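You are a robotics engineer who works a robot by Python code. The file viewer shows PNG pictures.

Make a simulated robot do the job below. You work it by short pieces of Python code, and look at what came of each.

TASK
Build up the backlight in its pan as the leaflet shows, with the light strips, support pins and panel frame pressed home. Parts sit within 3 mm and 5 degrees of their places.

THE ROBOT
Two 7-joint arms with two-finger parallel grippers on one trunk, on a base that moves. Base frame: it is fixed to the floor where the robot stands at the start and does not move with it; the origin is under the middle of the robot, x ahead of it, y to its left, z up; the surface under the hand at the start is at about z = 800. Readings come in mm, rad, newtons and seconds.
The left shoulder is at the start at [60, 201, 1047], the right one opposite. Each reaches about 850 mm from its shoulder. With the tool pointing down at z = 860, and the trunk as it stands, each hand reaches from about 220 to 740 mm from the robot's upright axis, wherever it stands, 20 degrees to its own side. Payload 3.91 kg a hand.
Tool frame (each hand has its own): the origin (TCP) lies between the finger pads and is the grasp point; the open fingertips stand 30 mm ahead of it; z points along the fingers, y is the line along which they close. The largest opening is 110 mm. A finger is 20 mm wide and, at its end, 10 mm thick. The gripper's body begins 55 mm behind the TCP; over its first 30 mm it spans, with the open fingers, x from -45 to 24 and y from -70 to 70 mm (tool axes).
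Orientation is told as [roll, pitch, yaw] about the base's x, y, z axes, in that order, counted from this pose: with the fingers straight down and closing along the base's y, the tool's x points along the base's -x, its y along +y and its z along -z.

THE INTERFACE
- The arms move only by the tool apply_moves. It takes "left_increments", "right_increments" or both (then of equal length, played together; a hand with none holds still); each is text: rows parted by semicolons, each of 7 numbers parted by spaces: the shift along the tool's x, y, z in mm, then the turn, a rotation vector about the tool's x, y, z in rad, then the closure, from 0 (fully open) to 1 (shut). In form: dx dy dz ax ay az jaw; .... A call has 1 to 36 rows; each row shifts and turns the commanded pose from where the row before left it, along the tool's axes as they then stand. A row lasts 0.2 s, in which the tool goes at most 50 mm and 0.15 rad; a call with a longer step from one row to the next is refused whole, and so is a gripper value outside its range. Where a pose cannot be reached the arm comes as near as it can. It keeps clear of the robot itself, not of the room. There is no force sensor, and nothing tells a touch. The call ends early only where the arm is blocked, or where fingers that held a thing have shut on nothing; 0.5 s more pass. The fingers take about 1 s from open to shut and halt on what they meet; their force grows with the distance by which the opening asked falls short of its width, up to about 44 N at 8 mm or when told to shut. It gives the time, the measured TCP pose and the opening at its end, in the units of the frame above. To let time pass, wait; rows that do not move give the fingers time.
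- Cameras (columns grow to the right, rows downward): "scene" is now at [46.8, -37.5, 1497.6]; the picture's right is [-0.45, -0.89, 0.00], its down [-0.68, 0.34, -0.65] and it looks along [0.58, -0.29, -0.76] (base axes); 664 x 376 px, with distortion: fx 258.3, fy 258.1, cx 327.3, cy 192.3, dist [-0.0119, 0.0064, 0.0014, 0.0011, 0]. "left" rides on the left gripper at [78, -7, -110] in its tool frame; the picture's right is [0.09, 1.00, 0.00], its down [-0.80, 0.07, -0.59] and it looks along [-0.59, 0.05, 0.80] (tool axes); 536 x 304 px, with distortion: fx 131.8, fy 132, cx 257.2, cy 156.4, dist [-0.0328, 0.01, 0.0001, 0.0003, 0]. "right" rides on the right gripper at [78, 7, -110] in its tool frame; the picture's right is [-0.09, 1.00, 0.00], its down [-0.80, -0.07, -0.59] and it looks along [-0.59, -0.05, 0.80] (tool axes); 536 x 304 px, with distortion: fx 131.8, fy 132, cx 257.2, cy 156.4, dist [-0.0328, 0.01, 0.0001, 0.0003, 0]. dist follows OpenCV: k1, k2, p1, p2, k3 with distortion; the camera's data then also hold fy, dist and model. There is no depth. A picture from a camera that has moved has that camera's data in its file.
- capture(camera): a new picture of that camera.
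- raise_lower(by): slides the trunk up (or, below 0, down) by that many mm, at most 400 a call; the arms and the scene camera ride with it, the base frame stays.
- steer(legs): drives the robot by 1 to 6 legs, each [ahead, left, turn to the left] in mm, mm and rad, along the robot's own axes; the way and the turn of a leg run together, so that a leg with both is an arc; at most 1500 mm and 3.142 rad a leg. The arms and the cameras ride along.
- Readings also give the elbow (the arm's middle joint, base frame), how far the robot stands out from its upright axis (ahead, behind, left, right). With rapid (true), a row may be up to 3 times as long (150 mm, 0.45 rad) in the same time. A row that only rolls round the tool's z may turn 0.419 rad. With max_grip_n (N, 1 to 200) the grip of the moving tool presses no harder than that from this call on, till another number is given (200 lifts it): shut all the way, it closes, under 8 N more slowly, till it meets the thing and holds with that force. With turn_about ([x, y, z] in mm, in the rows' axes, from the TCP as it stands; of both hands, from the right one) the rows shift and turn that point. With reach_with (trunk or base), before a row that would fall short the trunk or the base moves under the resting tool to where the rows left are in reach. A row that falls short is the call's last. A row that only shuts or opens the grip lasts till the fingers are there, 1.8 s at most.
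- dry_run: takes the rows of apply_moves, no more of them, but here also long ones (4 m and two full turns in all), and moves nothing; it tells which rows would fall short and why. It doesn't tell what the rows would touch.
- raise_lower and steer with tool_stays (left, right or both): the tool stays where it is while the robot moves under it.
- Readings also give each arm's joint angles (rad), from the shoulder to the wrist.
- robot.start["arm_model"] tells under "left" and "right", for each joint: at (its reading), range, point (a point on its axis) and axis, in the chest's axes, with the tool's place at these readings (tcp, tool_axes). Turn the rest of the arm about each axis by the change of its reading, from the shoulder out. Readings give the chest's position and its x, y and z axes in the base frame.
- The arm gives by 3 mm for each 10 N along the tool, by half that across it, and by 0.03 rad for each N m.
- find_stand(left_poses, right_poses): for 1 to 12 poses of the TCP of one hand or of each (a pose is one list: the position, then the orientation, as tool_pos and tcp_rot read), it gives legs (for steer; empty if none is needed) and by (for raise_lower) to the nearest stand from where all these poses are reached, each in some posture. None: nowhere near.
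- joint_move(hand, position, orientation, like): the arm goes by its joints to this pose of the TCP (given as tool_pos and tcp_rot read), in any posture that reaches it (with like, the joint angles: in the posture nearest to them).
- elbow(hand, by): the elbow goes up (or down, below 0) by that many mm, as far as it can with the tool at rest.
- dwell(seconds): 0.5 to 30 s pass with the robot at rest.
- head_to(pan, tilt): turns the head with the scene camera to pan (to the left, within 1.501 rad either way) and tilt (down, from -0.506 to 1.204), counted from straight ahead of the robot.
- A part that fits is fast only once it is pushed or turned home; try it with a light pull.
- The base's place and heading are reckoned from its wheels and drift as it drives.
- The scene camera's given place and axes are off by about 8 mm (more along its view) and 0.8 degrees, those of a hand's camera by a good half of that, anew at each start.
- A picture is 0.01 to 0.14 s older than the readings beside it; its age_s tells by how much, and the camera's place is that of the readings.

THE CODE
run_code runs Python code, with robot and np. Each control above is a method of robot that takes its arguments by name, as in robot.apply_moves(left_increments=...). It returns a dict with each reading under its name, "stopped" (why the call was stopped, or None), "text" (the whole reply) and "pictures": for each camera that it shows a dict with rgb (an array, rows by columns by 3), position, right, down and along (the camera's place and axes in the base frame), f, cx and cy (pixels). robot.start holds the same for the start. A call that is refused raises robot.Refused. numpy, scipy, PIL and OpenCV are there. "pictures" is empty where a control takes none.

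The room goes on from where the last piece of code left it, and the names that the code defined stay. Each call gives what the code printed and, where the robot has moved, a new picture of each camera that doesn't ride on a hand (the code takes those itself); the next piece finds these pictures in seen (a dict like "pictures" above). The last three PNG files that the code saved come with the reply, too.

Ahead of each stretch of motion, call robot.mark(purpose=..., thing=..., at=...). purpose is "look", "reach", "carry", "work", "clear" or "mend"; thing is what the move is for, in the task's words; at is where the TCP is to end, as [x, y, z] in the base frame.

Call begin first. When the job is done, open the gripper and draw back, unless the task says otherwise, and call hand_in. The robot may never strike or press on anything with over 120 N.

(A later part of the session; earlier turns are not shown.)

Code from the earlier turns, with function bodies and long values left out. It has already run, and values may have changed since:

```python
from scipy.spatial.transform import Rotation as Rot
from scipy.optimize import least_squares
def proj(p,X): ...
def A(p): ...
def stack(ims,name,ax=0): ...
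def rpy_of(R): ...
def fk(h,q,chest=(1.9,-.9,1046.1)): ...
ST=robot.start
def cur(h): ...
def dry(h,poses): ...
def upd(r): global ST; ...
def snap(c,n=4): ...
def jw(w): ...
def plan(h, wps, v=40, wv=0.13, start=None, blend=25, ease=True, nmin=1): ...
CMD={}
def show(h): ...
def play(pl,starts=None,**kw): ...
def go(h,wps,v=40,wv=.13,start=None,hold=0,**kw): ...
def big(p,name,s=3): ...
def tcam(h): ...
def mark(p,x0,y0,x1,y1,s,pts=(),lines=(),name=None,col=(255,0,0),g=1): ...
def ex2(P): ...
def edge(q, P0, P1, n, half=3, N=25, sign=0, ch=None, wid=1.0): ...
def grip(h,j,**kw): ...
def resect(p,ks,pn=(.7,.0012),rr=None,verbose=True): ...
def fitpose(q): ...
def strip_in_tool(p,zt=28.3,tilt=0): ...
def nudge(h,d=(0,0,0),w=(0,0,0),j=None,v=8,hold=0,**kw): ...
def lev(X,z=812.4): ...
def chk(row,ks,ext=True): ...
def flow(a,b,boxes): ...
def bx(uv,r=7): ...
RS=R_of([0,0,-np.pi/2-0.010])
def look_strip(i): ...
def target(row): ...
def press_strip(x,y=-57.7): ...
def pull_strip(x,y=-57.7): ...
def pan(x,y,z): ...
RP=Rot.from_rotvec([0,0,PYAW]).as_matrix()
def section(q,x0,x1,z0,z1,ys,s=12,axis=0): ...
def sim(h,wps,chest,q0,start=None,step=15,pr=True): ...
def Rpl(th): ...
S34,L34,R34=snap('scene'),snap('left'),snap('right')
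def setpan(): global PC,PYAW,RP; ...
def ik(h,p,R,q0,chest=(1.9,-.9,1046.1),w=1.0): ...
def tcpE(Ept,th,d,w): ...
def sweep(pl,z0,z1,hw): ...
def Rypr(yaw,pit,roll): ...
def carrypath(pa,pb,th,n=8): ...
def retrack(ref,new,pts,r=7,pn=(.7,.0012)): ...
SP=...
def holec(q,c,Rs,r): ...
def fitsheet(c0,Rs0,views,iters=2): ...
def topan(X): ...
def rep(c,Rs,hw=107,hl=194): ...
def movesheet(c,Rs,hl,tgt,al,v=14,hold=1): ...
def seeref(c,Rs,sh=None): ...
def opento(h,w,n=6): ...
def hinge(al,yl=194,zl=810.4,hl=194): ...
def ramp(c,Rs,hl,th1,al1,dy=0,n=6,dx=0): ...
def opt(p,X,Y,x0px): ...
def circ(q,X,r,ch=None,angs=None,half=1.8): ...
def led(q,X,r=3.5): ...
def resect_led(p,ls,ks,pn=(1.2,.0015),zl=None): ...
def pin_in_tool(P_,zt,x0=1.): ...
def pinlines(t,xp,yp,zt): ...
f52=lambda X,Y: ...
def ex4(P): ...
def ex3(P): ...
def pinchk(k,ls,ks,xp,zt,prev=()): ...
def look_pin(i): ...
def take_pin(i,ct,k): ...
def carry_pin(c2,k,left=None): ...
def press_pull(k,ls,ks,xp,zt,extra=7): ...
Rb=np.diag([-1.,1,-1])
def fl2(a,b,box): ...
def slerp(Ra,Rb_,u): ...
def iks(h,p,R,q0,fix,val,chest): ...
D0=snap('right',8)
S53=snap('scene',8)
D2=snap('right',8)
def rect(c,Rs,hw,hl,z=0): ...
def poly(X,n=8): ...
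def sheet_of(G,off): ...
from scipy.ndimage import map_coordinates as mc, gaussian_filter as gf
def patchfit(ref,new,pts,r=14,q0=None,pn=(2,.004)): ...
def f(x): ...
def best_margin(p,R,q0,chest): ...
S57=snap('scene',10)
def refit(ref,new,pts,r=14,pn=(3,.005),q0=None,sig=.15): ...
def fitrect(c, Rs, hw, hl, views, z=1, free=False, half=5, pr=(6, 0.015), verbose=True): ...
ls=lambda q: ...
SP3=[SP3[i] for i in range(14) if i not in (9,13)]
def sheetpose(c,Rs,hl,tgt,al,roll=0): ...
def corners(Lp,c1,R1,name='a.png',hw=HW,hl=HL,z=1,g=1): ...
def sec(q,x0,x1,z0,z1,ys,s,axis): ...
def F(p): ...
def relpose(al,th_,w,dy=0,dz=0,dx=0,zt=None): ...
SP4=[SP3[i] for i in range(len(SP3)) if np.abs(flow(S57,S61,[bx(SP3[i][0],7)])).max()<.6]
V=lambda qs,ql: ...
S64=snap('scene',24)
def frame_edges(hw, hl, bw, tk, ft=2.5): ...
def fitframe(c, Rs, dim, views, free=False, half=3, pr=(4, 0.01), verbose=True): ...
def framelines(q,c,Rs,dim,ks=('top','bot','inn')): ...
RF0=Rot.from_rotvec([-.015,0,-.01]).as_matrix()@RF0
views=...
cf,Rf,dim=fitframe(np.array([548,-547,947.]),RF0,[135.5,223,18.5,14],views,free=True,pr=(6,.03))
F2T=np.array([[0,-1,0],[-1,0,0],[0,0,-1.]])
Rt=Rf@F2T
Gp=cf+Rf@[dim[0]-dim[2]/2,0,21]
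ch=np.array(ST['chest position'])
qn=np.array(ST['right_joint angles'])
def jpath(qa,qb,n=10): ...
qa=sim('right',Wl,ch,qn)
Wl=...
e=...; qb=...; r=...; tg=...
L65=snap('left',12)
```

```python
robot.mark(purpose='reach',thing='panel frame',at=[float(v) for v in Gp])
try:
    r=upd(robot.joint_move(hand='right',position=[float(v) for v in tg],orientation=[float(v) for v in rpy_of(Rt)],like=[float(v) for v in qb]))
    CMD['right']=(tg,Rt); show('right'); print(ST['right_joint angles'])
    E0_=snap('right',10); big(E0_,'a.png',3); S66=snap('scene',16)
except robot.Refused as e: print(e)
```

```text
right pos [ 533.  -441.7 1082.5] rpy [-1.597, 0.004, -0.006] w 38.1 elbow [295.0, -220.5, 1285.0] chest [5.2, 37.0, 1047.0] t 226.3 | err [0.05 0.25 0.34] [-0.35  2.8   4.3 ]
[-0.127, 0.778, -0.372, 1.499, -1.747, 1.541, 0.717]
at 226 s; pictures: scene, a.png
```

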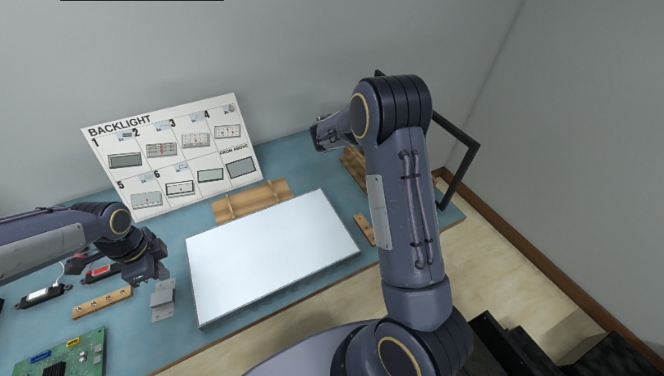

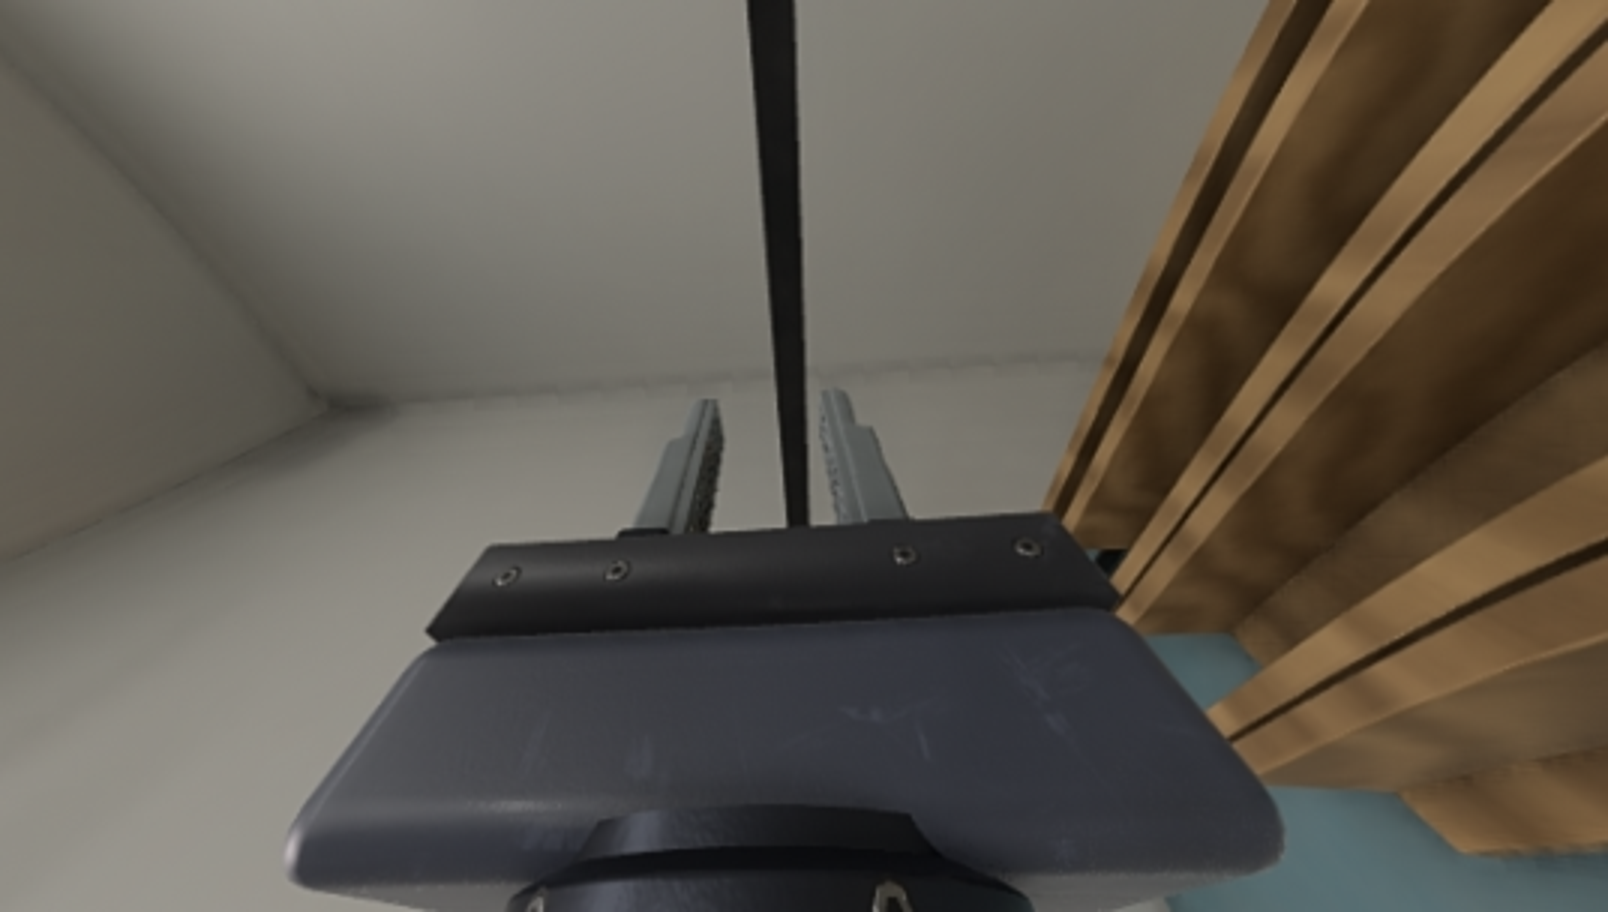

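```python
r=go('right',[(Gp+Rt@[0,0,-20],Rt,jw(34))],start=CMD['right'],v=18,hold=1)
E1_=snap('right',16); G1=cur('right')
def barpx(P_,zt,xs):
    t=A(tcam('right')); g=P_['rgb'].astype(float).mean(2); out=[]
    for x in xs:
        ys=np.arange(-24,34,.05); prof=0
        for dx in np.arange(-4,4.1,1):
            uv=proj(t,np.c_[0*ys+x+dx,ys,0*ys+zt]); prof=prof+mc(g,[uv[:,1],uv[:,0]],order=3,prefilter=False)/9
        uv=proj(t,np.array([[x,0,zt],[x,10,zt]],float)); sc=np.linalg.norm(uv[1]-uv[0])/10
        i=np.argmin(gf(prof,60)); lo_=prof[i]; es=[]
        for s_ in (-1,1):
            j=i
            while prof[j]<(lo_+min(prof[0],prof[-1]))/2: j+=s_
            hi_=prof[int(np.clip(j+s_*int(3.5/sc/.05),0,len(ys)-1))]; j=i
            while prof[j]<(lo_+hi_)/2: j+=s_
            es.append(ys[j])
        out.append([x,es[0],es[1],sc])
    return np.array(out)
b0=barpx(E0_,101,np.arange(110,-50,-16)); b1=barpx(E1_,41,np.arange(100,15,-10))
for b in (b0,b1): print(np.c_[b[:,0],(b[:,1]+b[:,2])/2,b[:,2]-b[:,1],b[:,3]].T)
big(E1_,'a.png',3)
```

```text
right pos [ 550.1 -502.1 1076.2] rpy [-1.597, 0.004, -0.008] w 34.4 elbow [309.5, -240.6, 1264.2] chest [5.3, 36.8, 1047.0] t 227.7 | err [ 1.94 -0.14  2.55] [-0.35  2.8   2.3 ]
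[[110.    94.    78.    62.    46.    30.    14.    -2.   -18.   -34.  ]
 [ 11.73  11.53  11.38  11.23  11.08  10.85  10.75  10.68  10.43  10.23]
 [ 16.85  16.85  16.85  16.85  16.95  16.8   16.9   16.85  16.65  16.85]
 [  0.87   0.82   0.78   0.74   0.7    0.67   0.64   0.61   0.59   0.56]]
[[100.    90.    80.    70.    60.    50.    40.    30.    20.  ]
 [  3.13   3.05   2.98   2.9    2.75   2.73   2.65   2.63   2.5 ]
 [ 16.75  16.7   16.75  16.9   16.8   16.85  16.7   16.75  16.7 ]
 [  1.22   1.16   1.11   1.06   1.01   0.97   0.93   0.89   0.86]]
at 228 s; pictures: scene, a.png
```

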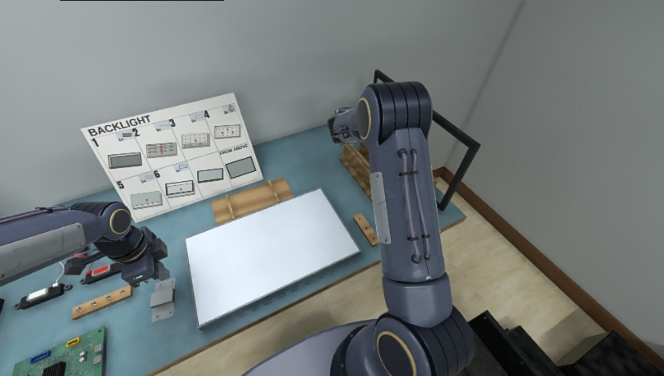

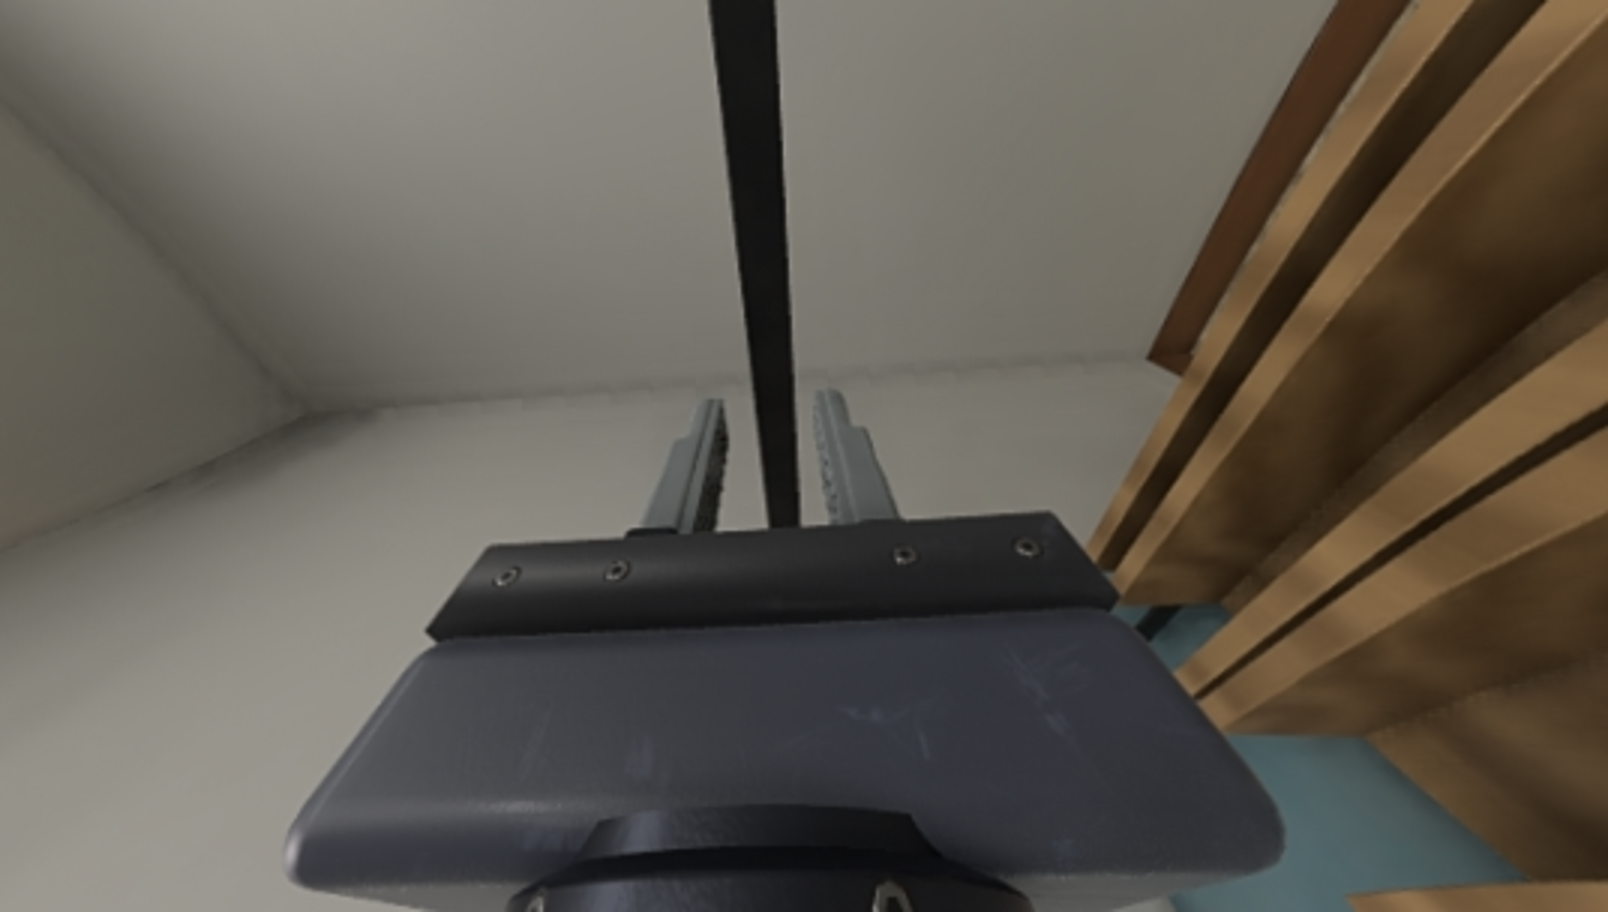

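```python
p,R=CMD['right']
r=go('right',[(p+R@[1.0,1.6,21.2],R@Rot.from_rotvec([0,0,.004]).as_matrix(),jw(24))],start=CMD['right'],v=7,hold=2)
E2_=snap('right',16); G2=cur('right')
b=barpx(E2_,21,np.arange(100,30,-8)); print(np.c_[b[:,0],(b[:,1]+b[:,2])/2,b[:,2]-b[:,1],b[:,3]].T,(b[:,2]-b[:,1]).mean())
mark(E2_,220,110,300,185,14,g=.6,name='a.png')
```

```text
right pos [ 547.7 -524.3 1073.4] rpy [-1.599, 0.003, -0.008] w 25.9 elbow [308.1, -249.6, 1262.0] chest [5.3, 36.8, 1047.0] t 229.2 | err [ 0.76 -1.12  0.8 ] [-2.32  5.81  2.2 ]
[[100.    92.    84.    76.    68.    60.    52.    44.    36.  ]
 [  0.05   0.    -0.07  -0.1   -0.12  -0.17  -0.25  -0.27  -0.32]
 [ 17.1   17.1   17.05  17.    16.95  17.05  17.    17.05  17.15]
 [  1.44   1.37   1.31   1.25   1.2    1.15   1.11   1.07   1.03]] 17.050000000000242
at 229 s; pictures: scene, a.png
```

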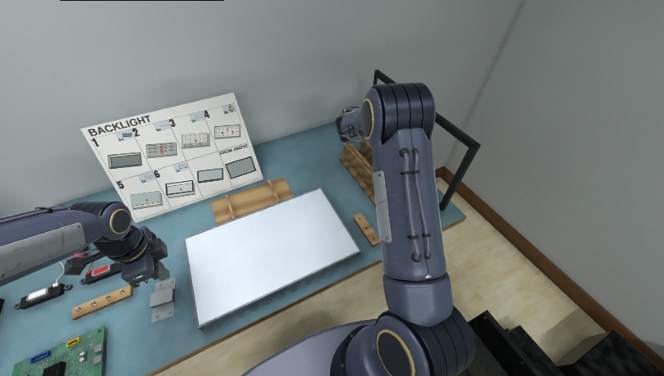

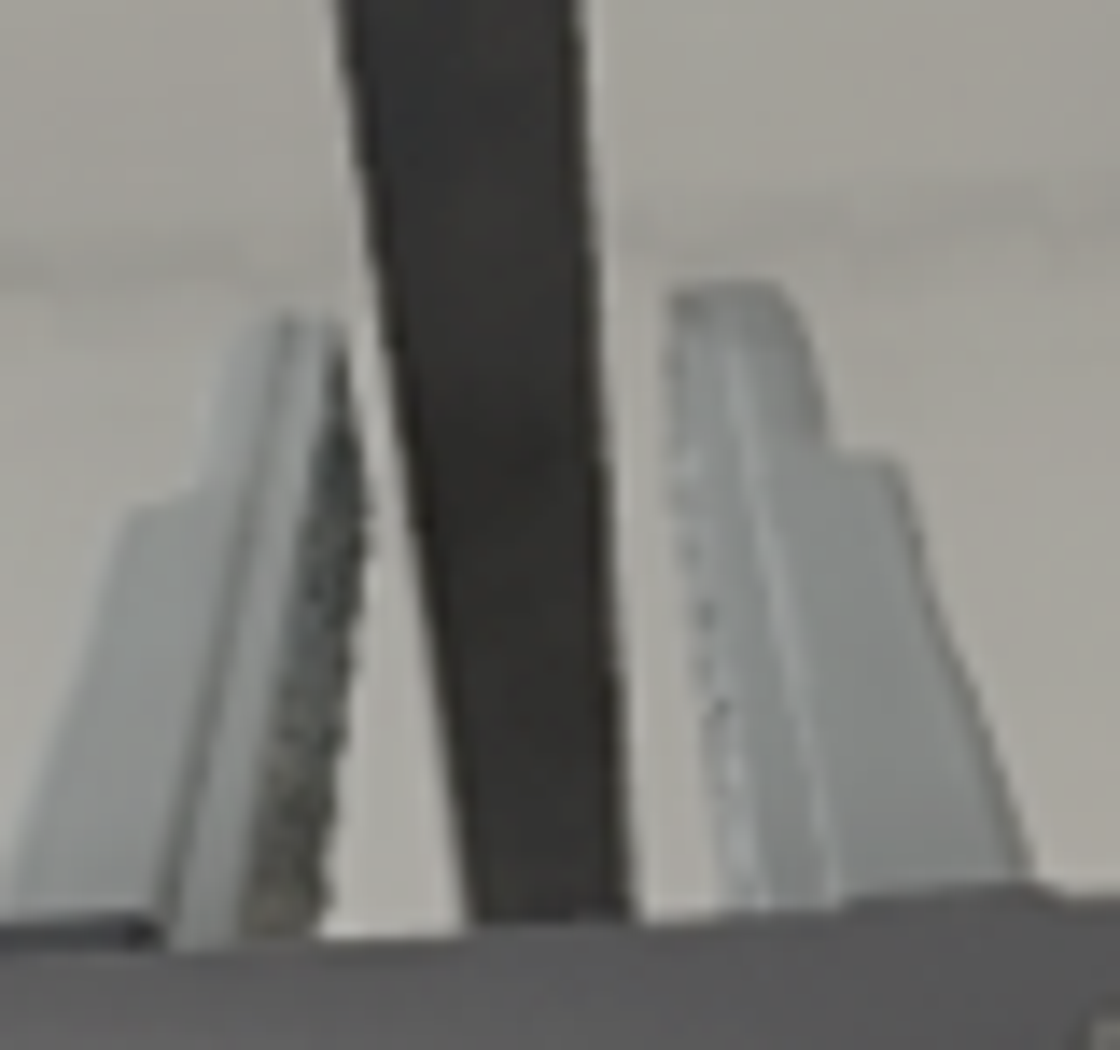

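```python
p,R=CMD['right']
play({'right':[(p+[0,0,.8],R,jw(19))]+[(p+[0,0,.8],R,1.)]*4},{'right':CMD['right']},max_grip_n=200)
E3_=snap('right',16); S67=snap('scene',10); G3=cur('right')
robot.mark(purpose='carry',thing='panel frame',at=[575,-23,864])
nudge('right',[0,.5,20],v=7,hold=1)
E4_=snap('right',16); S68=snap('scene',10); G4=cur('right')
for E in (E3_,E4_):
    b=barpx(E,21,np.arange(100,30,-8)); print(((b[:,1]+b[:,2])/2),(b[:,2]-b[:,1]).mean())
dim=np.array([135.3,222.8,17,14])
foff=np.array([0,dim[0]-8.5,20.])
def frame_of(G): p,R=G; return p+R@foff,R@F2T.T
ims=[mark(E4_,225,110,290,185,10,g=.6)]
for S_,G in ((S67,G3),(S68,G4)):
    qs=retrack(S57,S_,SP4); ims.append(mark(S_,400,80,500,220,6,g=.5,lines=framelines(qs,*frame_of(G),dim)))
stack(ims,'a.png',1)
```

```text
right pos [ 547.6 -522.9 1074.1] rpy [-1.601, -0.003, -0.007] w 16.9 elbow [307.0, -249.8, 1258.7] chest [5.4, 36.9, 1047.0] t 230.8 | err [0.66 0.28 0.7 ] [-4.37 -0.17  3.18]
right pos [ 548.2 -522.5 1092.8] rpy [-1.603, -0.004, -0.01] w 16.9 elbow [302.5, -247.5, 1267.1] chest [5.4, 36.7, 1047.0] t 232.0 | err [ 1.26  0.18 -0.6 ] [-6.38 -1.14  0.17]
[1.03 0.98 0.95 0.93 0.88 0.83 0.8  0.73 0.73] 17.01666666666691
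[1.03 0.98 0.95 0.93 0.88 0.85 0.8  0.73 0.73] 17.011111111111354
retrack [-0.03  0.98 -0.64  0.86  0.06  0.14] 65.9
retrack [-0.15  0.85 -0.65  0.73  0.26  0.15] 52.0
at 232 s; pictures: scene, a.png
```

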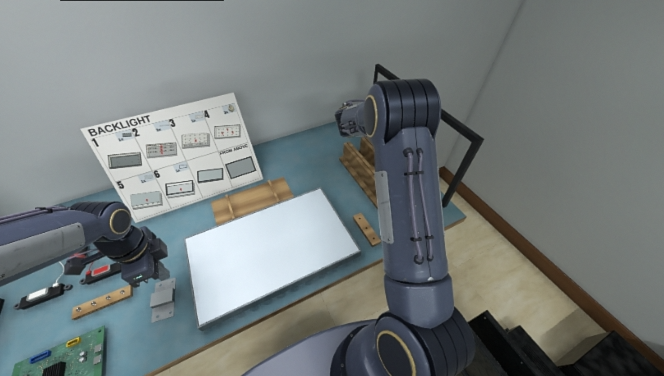

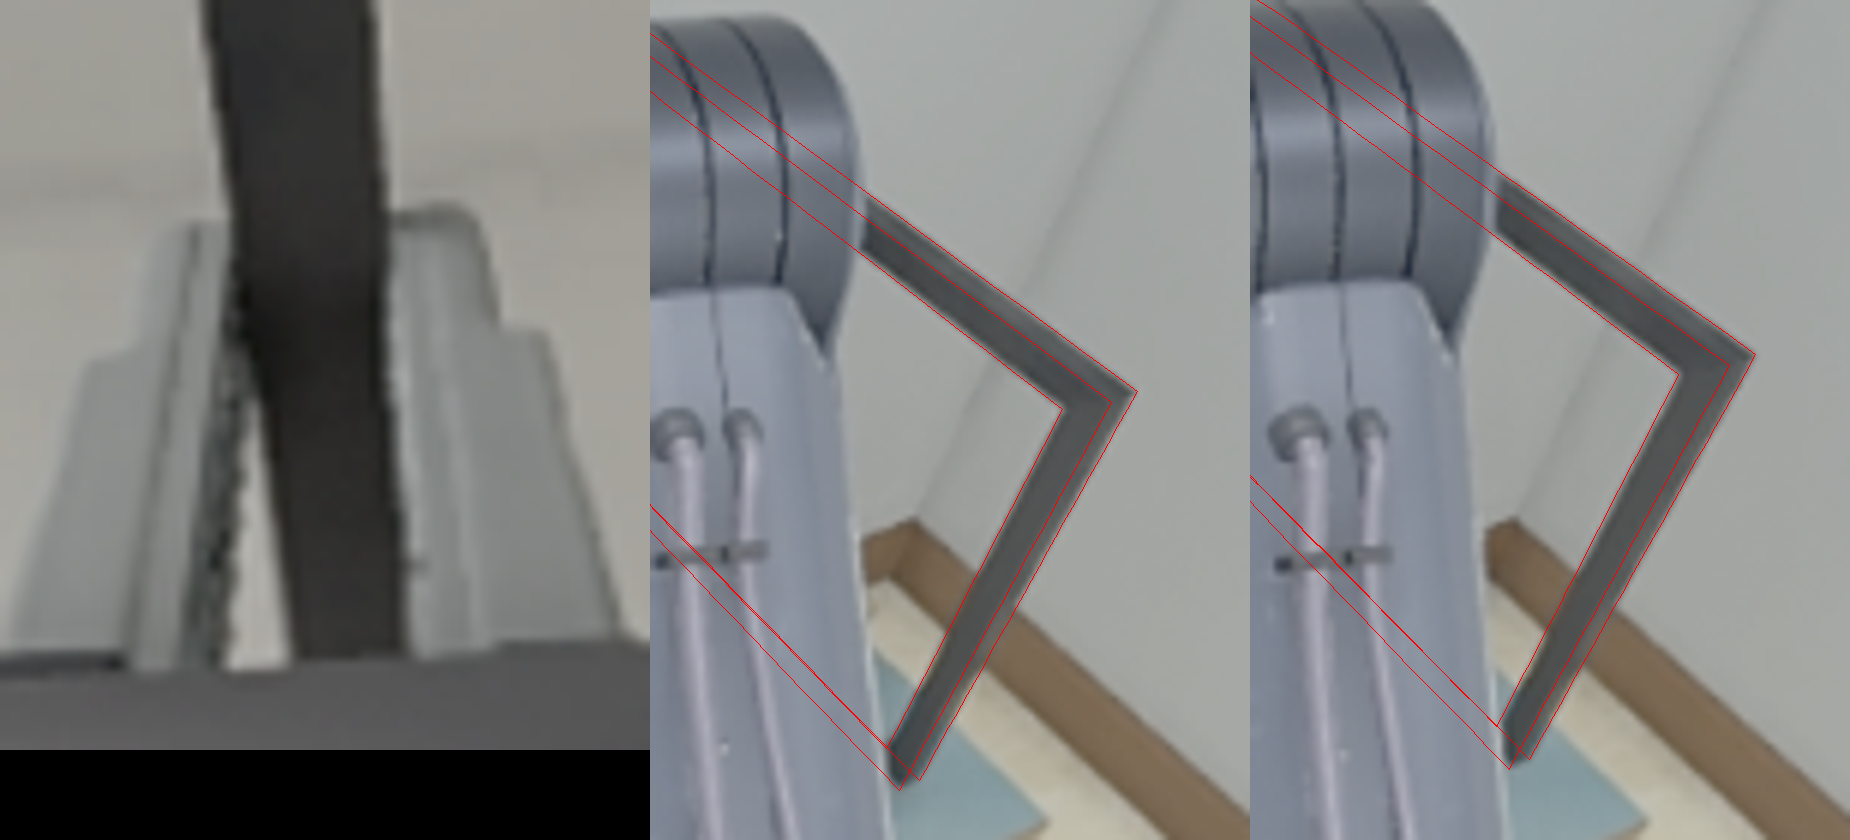

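```python
pA=np.array([548,-519.5,1160.]); RA=CMD['right'][1]; pB=pan(126.8,0,885); RB=RP@F2T
def fpose(u):
    p=pA+(pB-pA)*np.array([u,1-(1-u)**1.25,u**1.5]); ta=min(1,u*1.2)
    return p,Rot.from_rotvec([0,0,-.01+u*np.pi/2]).as_matrix()@Rot.from_rotvec([-1.597*(1-ta),0,0]).as_matrix()@Rb
def boxd(X,lo_,hi_): return np.linalg.norm(np.maximum(np.maximum(np.array(lo_)-X,X-np.array(hi_)),0),axis=1).min()
pl_,Rl=cur('left')
for u in np.linspace(0,1,11):
    c_,R_f=frame_of(fpose(u)); X=np.r_[poly(rect(c_,R_f,135.5,223,0),30),poly(rect(c_,R_f,135.5,223,-14),30)]; Xl=(X-pl_)@Rl; m=X[:,1]>-100
    print(round(u,1),fpose(u)[0].round(),'rack',round(boxd(X,[398,-575,800],[702,-392,878])),'zmin',round(X[:,2].min()),'xmin',round(X[:,0].min()),'leaf',round(((731+(X[m,2]-802)*.6-X[m,0])*.857).min()) if m.any() else '-','left',round(min(boxd(Xl,[-14,-17,-55],[14,17,30]),boxd(Xl,[-50,-70,-260],[105,70,-55]))))
Wf=[(pA-[0,0,6],RA,1,14)]+[(*fpose(u),1,30) for u in np.linspace(0,1,11)[1:]]
r=dry('right',[w[:3] for w in Wf]+[(pan(126.8,0,858),RB,1)])
```

```text
0.0 [ 548. -520. 1160.] rack 20 zmin 898 xmin 325 leaf - left 722
0.1 [ 551. -458. 1151.] rack 9 zmin 887 xmin 327 leaf - left 621
0.2 [ 554. -399. 1135.] rack 7 zmin 878 xmin 319 leaf - left 500
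0.3 [ 556. -341. 1115.] rack 83 zmin 873 xmin 303 leaf - left 377
0.4 [ 559. -285. 1090.] rack 109 zmin 874 xmin 283 leaf 104 left 258
0.5 [ 562. -232. 1063.] rack 114 zmin 879 xmin 264 leaf 115 left 155
0.6 [ 565. -181. 1032.] rack 111 zmin 888 xmin 249 leaf 118 left 86
0.7 [ 567. -133.  999.] rack 105 zmin 900 xmin 244 leaf 124 left 40
0.8 [570. -89. 963.] rack 102 zmin 913 xmin 252 leaf 134 left 27
0.9 [573. -51. 925.] rack 120 zmin 891 xmin 277 leaf 142 left 21
1.0 [576. -23. 885.] rack 146 zmin 851 xmin 311 leaf 149 left 28
every row is in reach
at 232 s; pictures: scene
```

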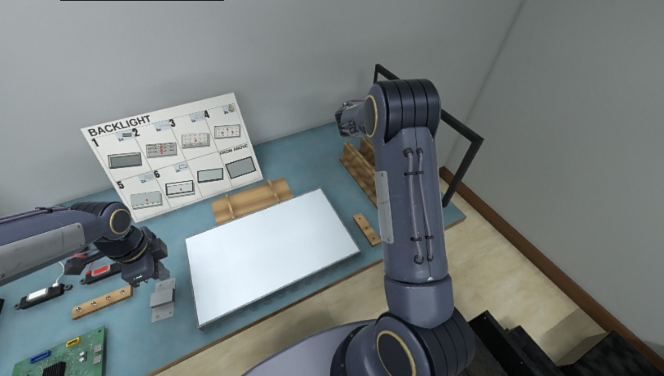

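```python
pA=np.array([548,-519.5,1166.])
def fpose(u):
    p=pA+(pB-pA)*np.array([u,1-(1-u)**1.15,u**2.3]); ta=min(1,u*1.2)
    return p,Rot.from_rotvec([0,0,-.01+u*np.pi/2]).as_matrix()@Rot.from_rotvec([-1.597*(1-ta),0,0]).as_matrix()@Rb
cl=[]
for u in np.linspace(0,1,41):
    c_,R_f=frame_of(fpose(u)); X=np.r_[poly(rect(c_,R_f,135.5,223,0),30),poly(rect(c_,R_f,135.5,223,-14),30)]; Xl=(X-pl_)@Rl
    cl.append([boxd(X,[398,-575,800],[702,-392,878]),min(boxd(Xl,[-14,-17,-55],[14,17,30]),boxd(Xl,[-50,-70,-260],[105,70,-55]))])
cl=np.array(cl); print(cl.min(0),cl[28:,1].round())
if cl[:29].min()>18:
    Wf=[(pA-[0,0,4],RA,1,14)]+[(*fpose(u),1,30) for u in np.linspace(0,1,11)[1:8]]
    r=go('right',Wf,start=CMD['right'],wv=.1,hold=1); print(ST['right_joint angles'])
    E5_=snap('right',10); S69=snap('scene',10); G5=cur('right')
    b=barpx(E5_,21,np.arange(100,30,-8)) if 0 else None
    qs=retrack(S57,S69,SP4)
    mark(S69,150,60,470,360,4,g=.7,lines=framelines(qs,*frame_of(G5),dim),name='a.png')
    mark(E5_,0,0,536,304,3,lines=[proj(A(E5_),np.linspace(*[frame_of(G5)[0]+frame_of(G5)[1]@v for v in vv],30)) for vv in (([135.3,-120,0],[135.3,60,0]),([118.3,-120,0],[118.3,60,0]),([-118.3,-80,0],[-118.3,200,0]),([-135.3,-80,0],[-135.3,200,0]))],name='b.png')
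```

```text
[22.1   8.31] [24. 16. 12.  9.  8.  9. 19. 31. 28. 26. 23. 21. 28.]
right pos [ 567.4 -146.8 1045.8] rpy [-0.257, 0.0, 1.091] w 16.7 elbow [240.4, -244.5, 1321.4] chest [5.2, 37.1, 1047.0] t 237.8 | err [-0.03  0.52  3.52] [-0.68 -1.31  1.44]
[-0.108, 0.571, 0.197, 1.389, -0.675, 1.164, -0.6]
retrack [-0.12  1.38 -0.22  0.77 -0.39  0.46] 77.7
at 238 s; pictures: scene, a.png, b.png
```

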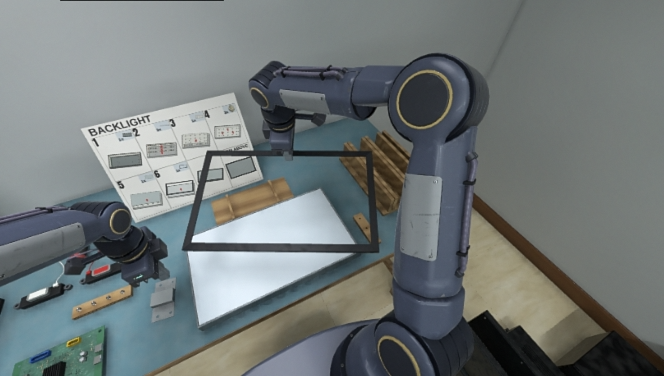

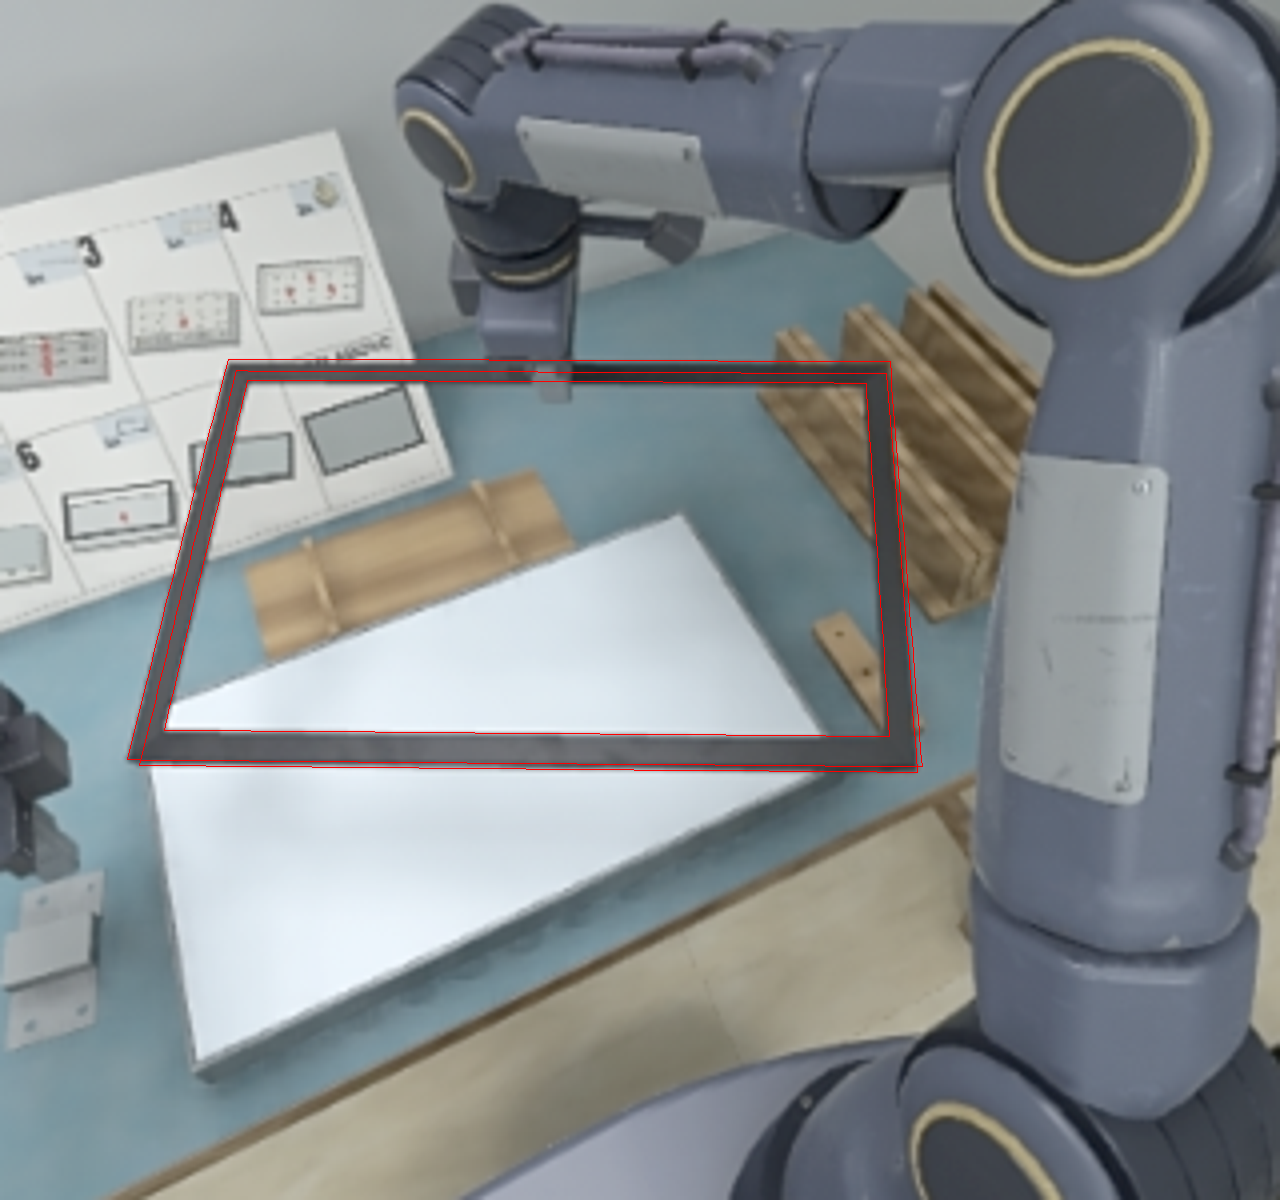

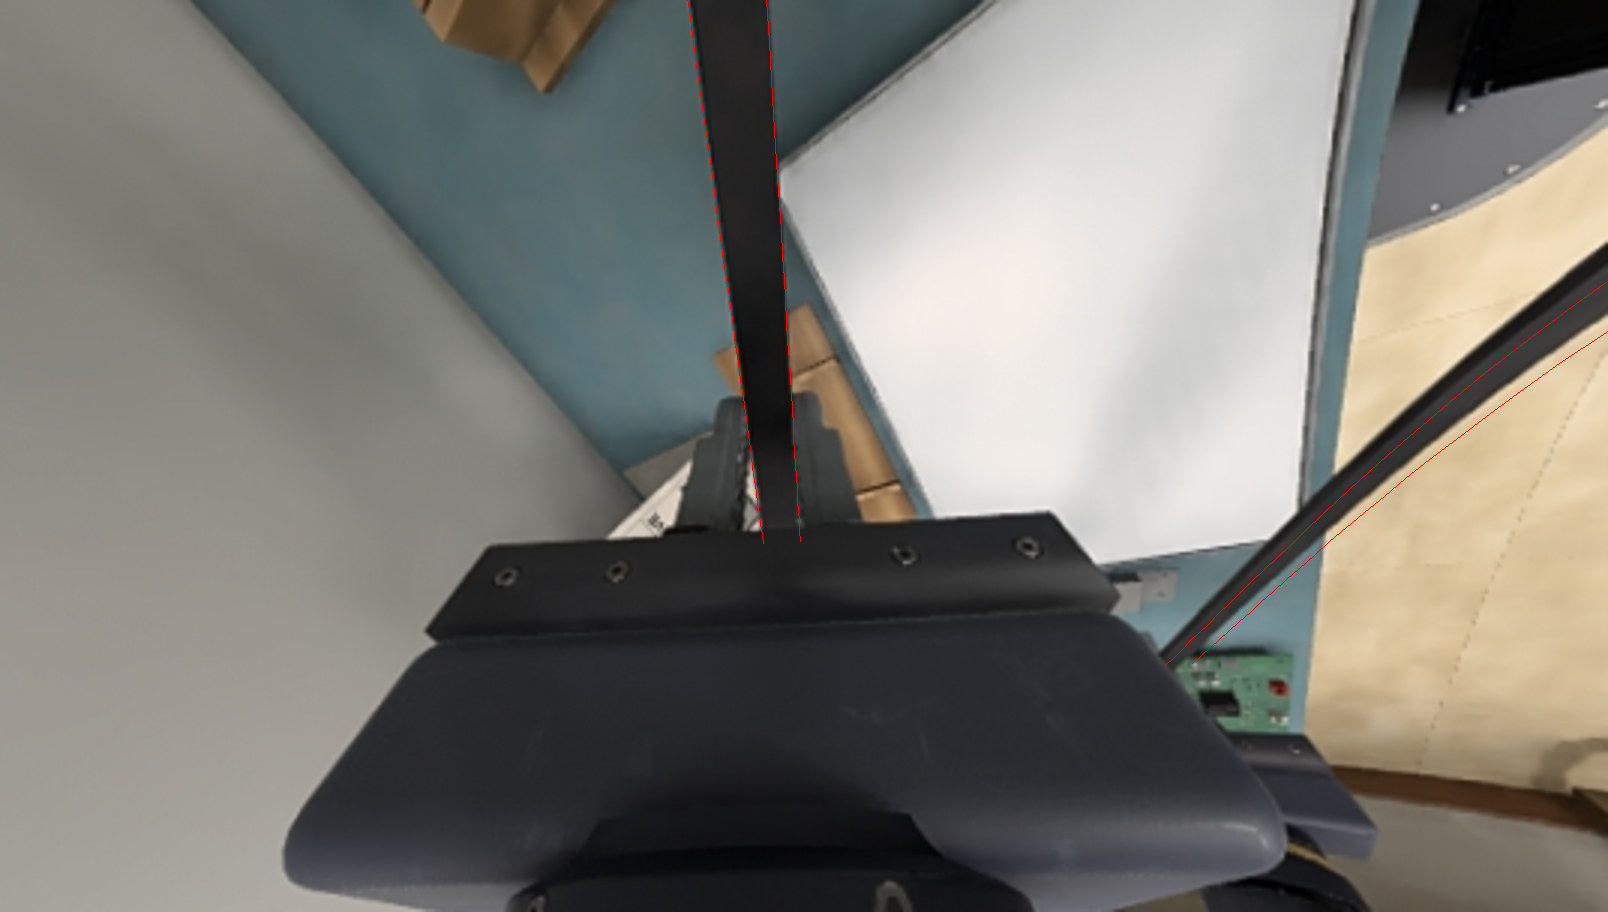

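```python
SP5=[SP3[i] for i in range(len(SP3)) if np.abs(flow(S57,S69,[bx(SP3[i][0],7)])).max()<.6]; print([(u.round(),z) for u,z in SP5])
qs=retrack(S57,S69,SP5)
views=[(F(S69),[('F',-200,-30,'oi'),('F',70,200,'oi'),('L',-110,110,'oi'),('R',-110,110,'oi'),('N',-200,200,'oi')],.4),(A(E5_),[('F',-105,-35,'oi'),('N',-10,100,'oi')],.6)]
c5,R5,dm=fitframe(*frame_of(G5),dim,views,free=True,pr=(3,.02)); print(dm)
p,R=G5; print('in tool',R.T@(c5+R5@[126.8,0,0]-p),Rot.from_matrix(R.T@R5@F2T).as_rotvec()*1e3)
mark(E5_,250,0,370,180,8,name='b.png')
sag=Rot.from_matrix(R.T@R5@F2T).as_rotvec()[0]
RB2=RB@Rot.from_rotvec([-sag,0,0]).as_matrix()
Wf=[(np.array([571,-112,990.]),fpose(.82)[1],1,30),(np.array([574,-62,925.]),slerp(fpose(.9)[1],RB2,.5),1,26),(pan(126.8,-3,888),RB2,1,18),(pan(126.8,0,879),RB2,1,7)]
cl=[]
for p_,R_p,j in plan('right',Wf,start=CMD['right'],wv=.02):
    c_,R_f=frame_of((p_,R_p)); X=np.r_[poly(rect(c_,R_f,135.5,223,0),30),poly(rect(c_,R_f,135.5,223,-14),30)]; Xl=(X-pl_)@Rl
    cl.append(min(boxd(Xl,[-14,-17,-55],[14,17,30]),boxd(Xl,[-50,-70,-260],[105,70,-55])))
print(np.round(cl),sag)
```

```text
[(array([162., 314.]), np.float64(802.0)), (array([122., 292.]), np.float64(813.0)), (array([ 78., 309.]), np.float64(813.0)), (array([385., 213.]), np.float64(807.9999999999999)), (array([ 73., 343.]), np.float64(812.0)), (array([200., 327.]), np.float64(828.9999999999999)), (array([104., 329.]), np.float64(806.0)), (array([260., 178.]), np.float64(802.0)), (array([ 64., 287.]), np.float64(803.0))]
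retrack [-0.36  0.48 -0.39  0.39 -0.21 -0.56] 2.4
fit [ 1.93  1.15 -2.13 -5.17 -1.85 -2.91 -0.4   0.39  0.24 -0.05 -0.27  0.22] med 0.47
[134.9  223.19  17.24  13.95]
in tool [-1.68 -0.6  21.85] [4.02 4.35 1.87]
[23. 22. 21. 20. 19. 19. 18. 17. 16. 15. 15. 14. 13. 12. 12. 13. 17. 22. 28. 33. 38. 44. 49. 49. 47. 46. 40. 35. 29. 28. 31. 33.] 0.004024668366733061
at 238 s; pictures: b.png
```

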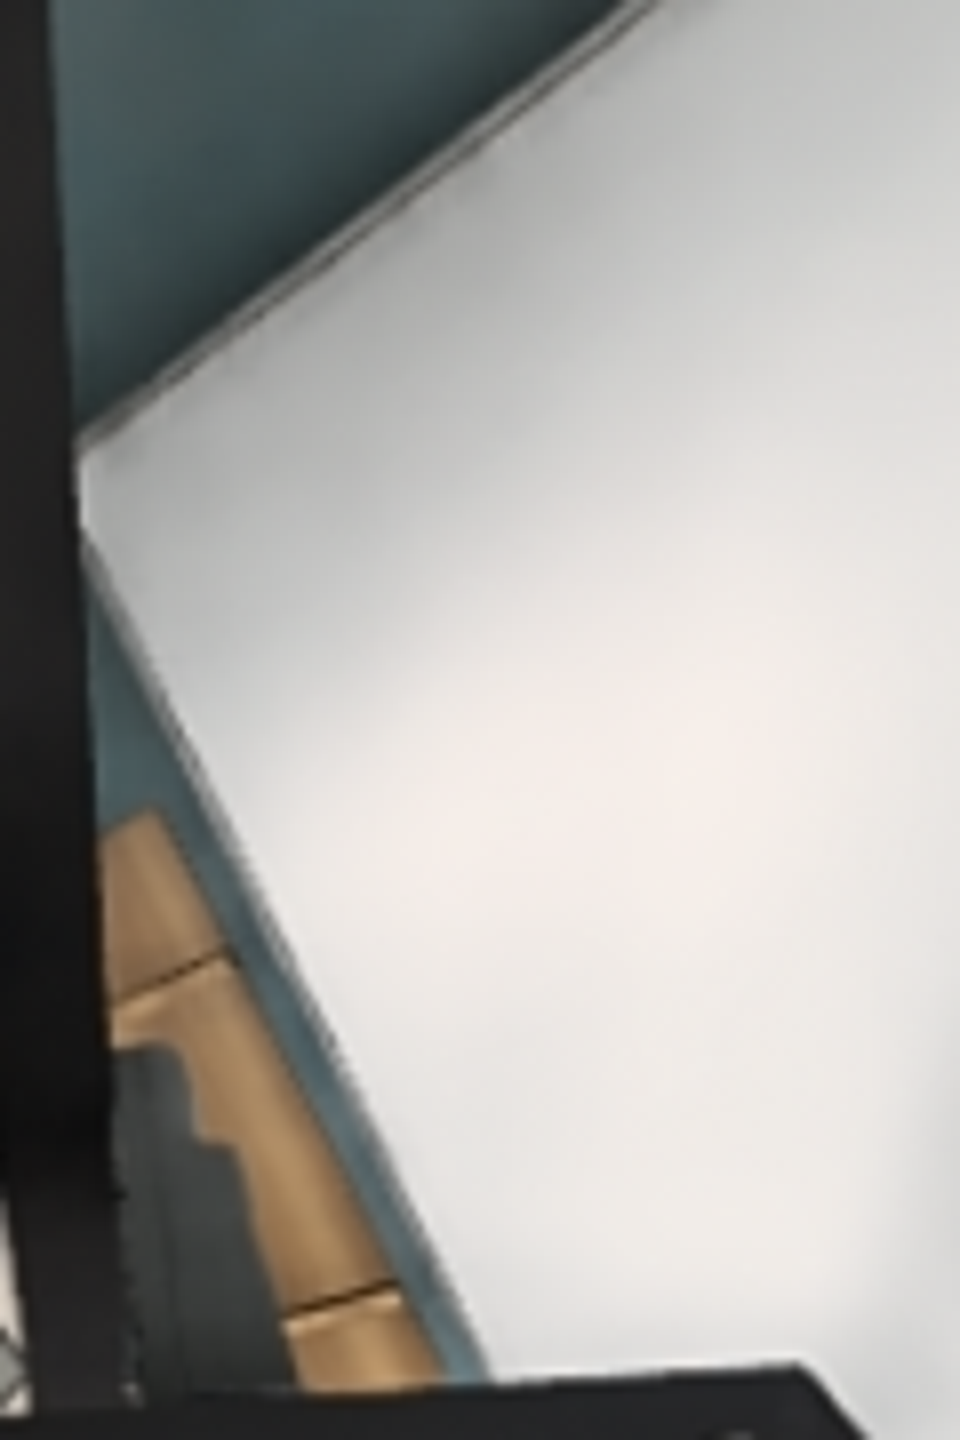

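```python
Wf=[(np.array([571,-140,985.]),fpose(.80)[1],1,30),(np.array([574,-72,922.]),slerp(fpose(.9)[1],RB2,.4),1,26),(pan(126.8,-5,888),RB2,1,18),(pan(126.8,-1,878),RB2,1,7)]
cl=[]
for p_,R_p,j in plan('right',Wf,start=CMD['right'],wv=.02):
    c_,R_f=frame_of((p_,R_p)); X=np.r_[poly(rect(c_,R_f,135.5,223,0),30),poly(rect(c_,R_f,135.5,223,-14),30)]; Xl=(X-pl_)@Rl
    cl.append(min(boxd(Xl,[-14,-17,-55],[14,17,30]),boxd(Xl,[-50,-70,-260],[105,70,-55])))
print(np.round(cl))
if min(cl)>20:
    r=go('right',Wf,start=CMD['right'],wv=.09,hold=1); print(ST['right_joint angles'])
    E6_=snap('right',12); S70=snap('scene',12); L70=snap('left',12); G6=cur('right')
    big(E6_,'a.png',3); mark(L70,160,100,350,180,10,g=.7,name='b.png'); mark(S70,170,170,385,340,8,g=.7,name='c.png')
```

```text
[24. 25. 26. 27. 28. 29. 30. 32. 33. 34. 35. 36. 38. 39. 40. 42. 44. 47. 50. 53. 56. 59. 58. 56. 53. 48. 42. 36. 32. 30. 32. 34.]
right pos [578.5 -23.2 877. ] rpy [0.006, 0.001, 1.56] w 16.7 elbow [350.8, -190.4, 1223.1] chest [5.5, 37.5, 1047.0] t 240.9 | err [ 2.76  0.77 -1.  ] [-0.98  1.99 -0.5 ]
[-0.136, 1.04, 0.271, 1.21, -0.642, 1.117, -0.929]
at 241 s; pictures: scene, a.png, b.png, c.png
```

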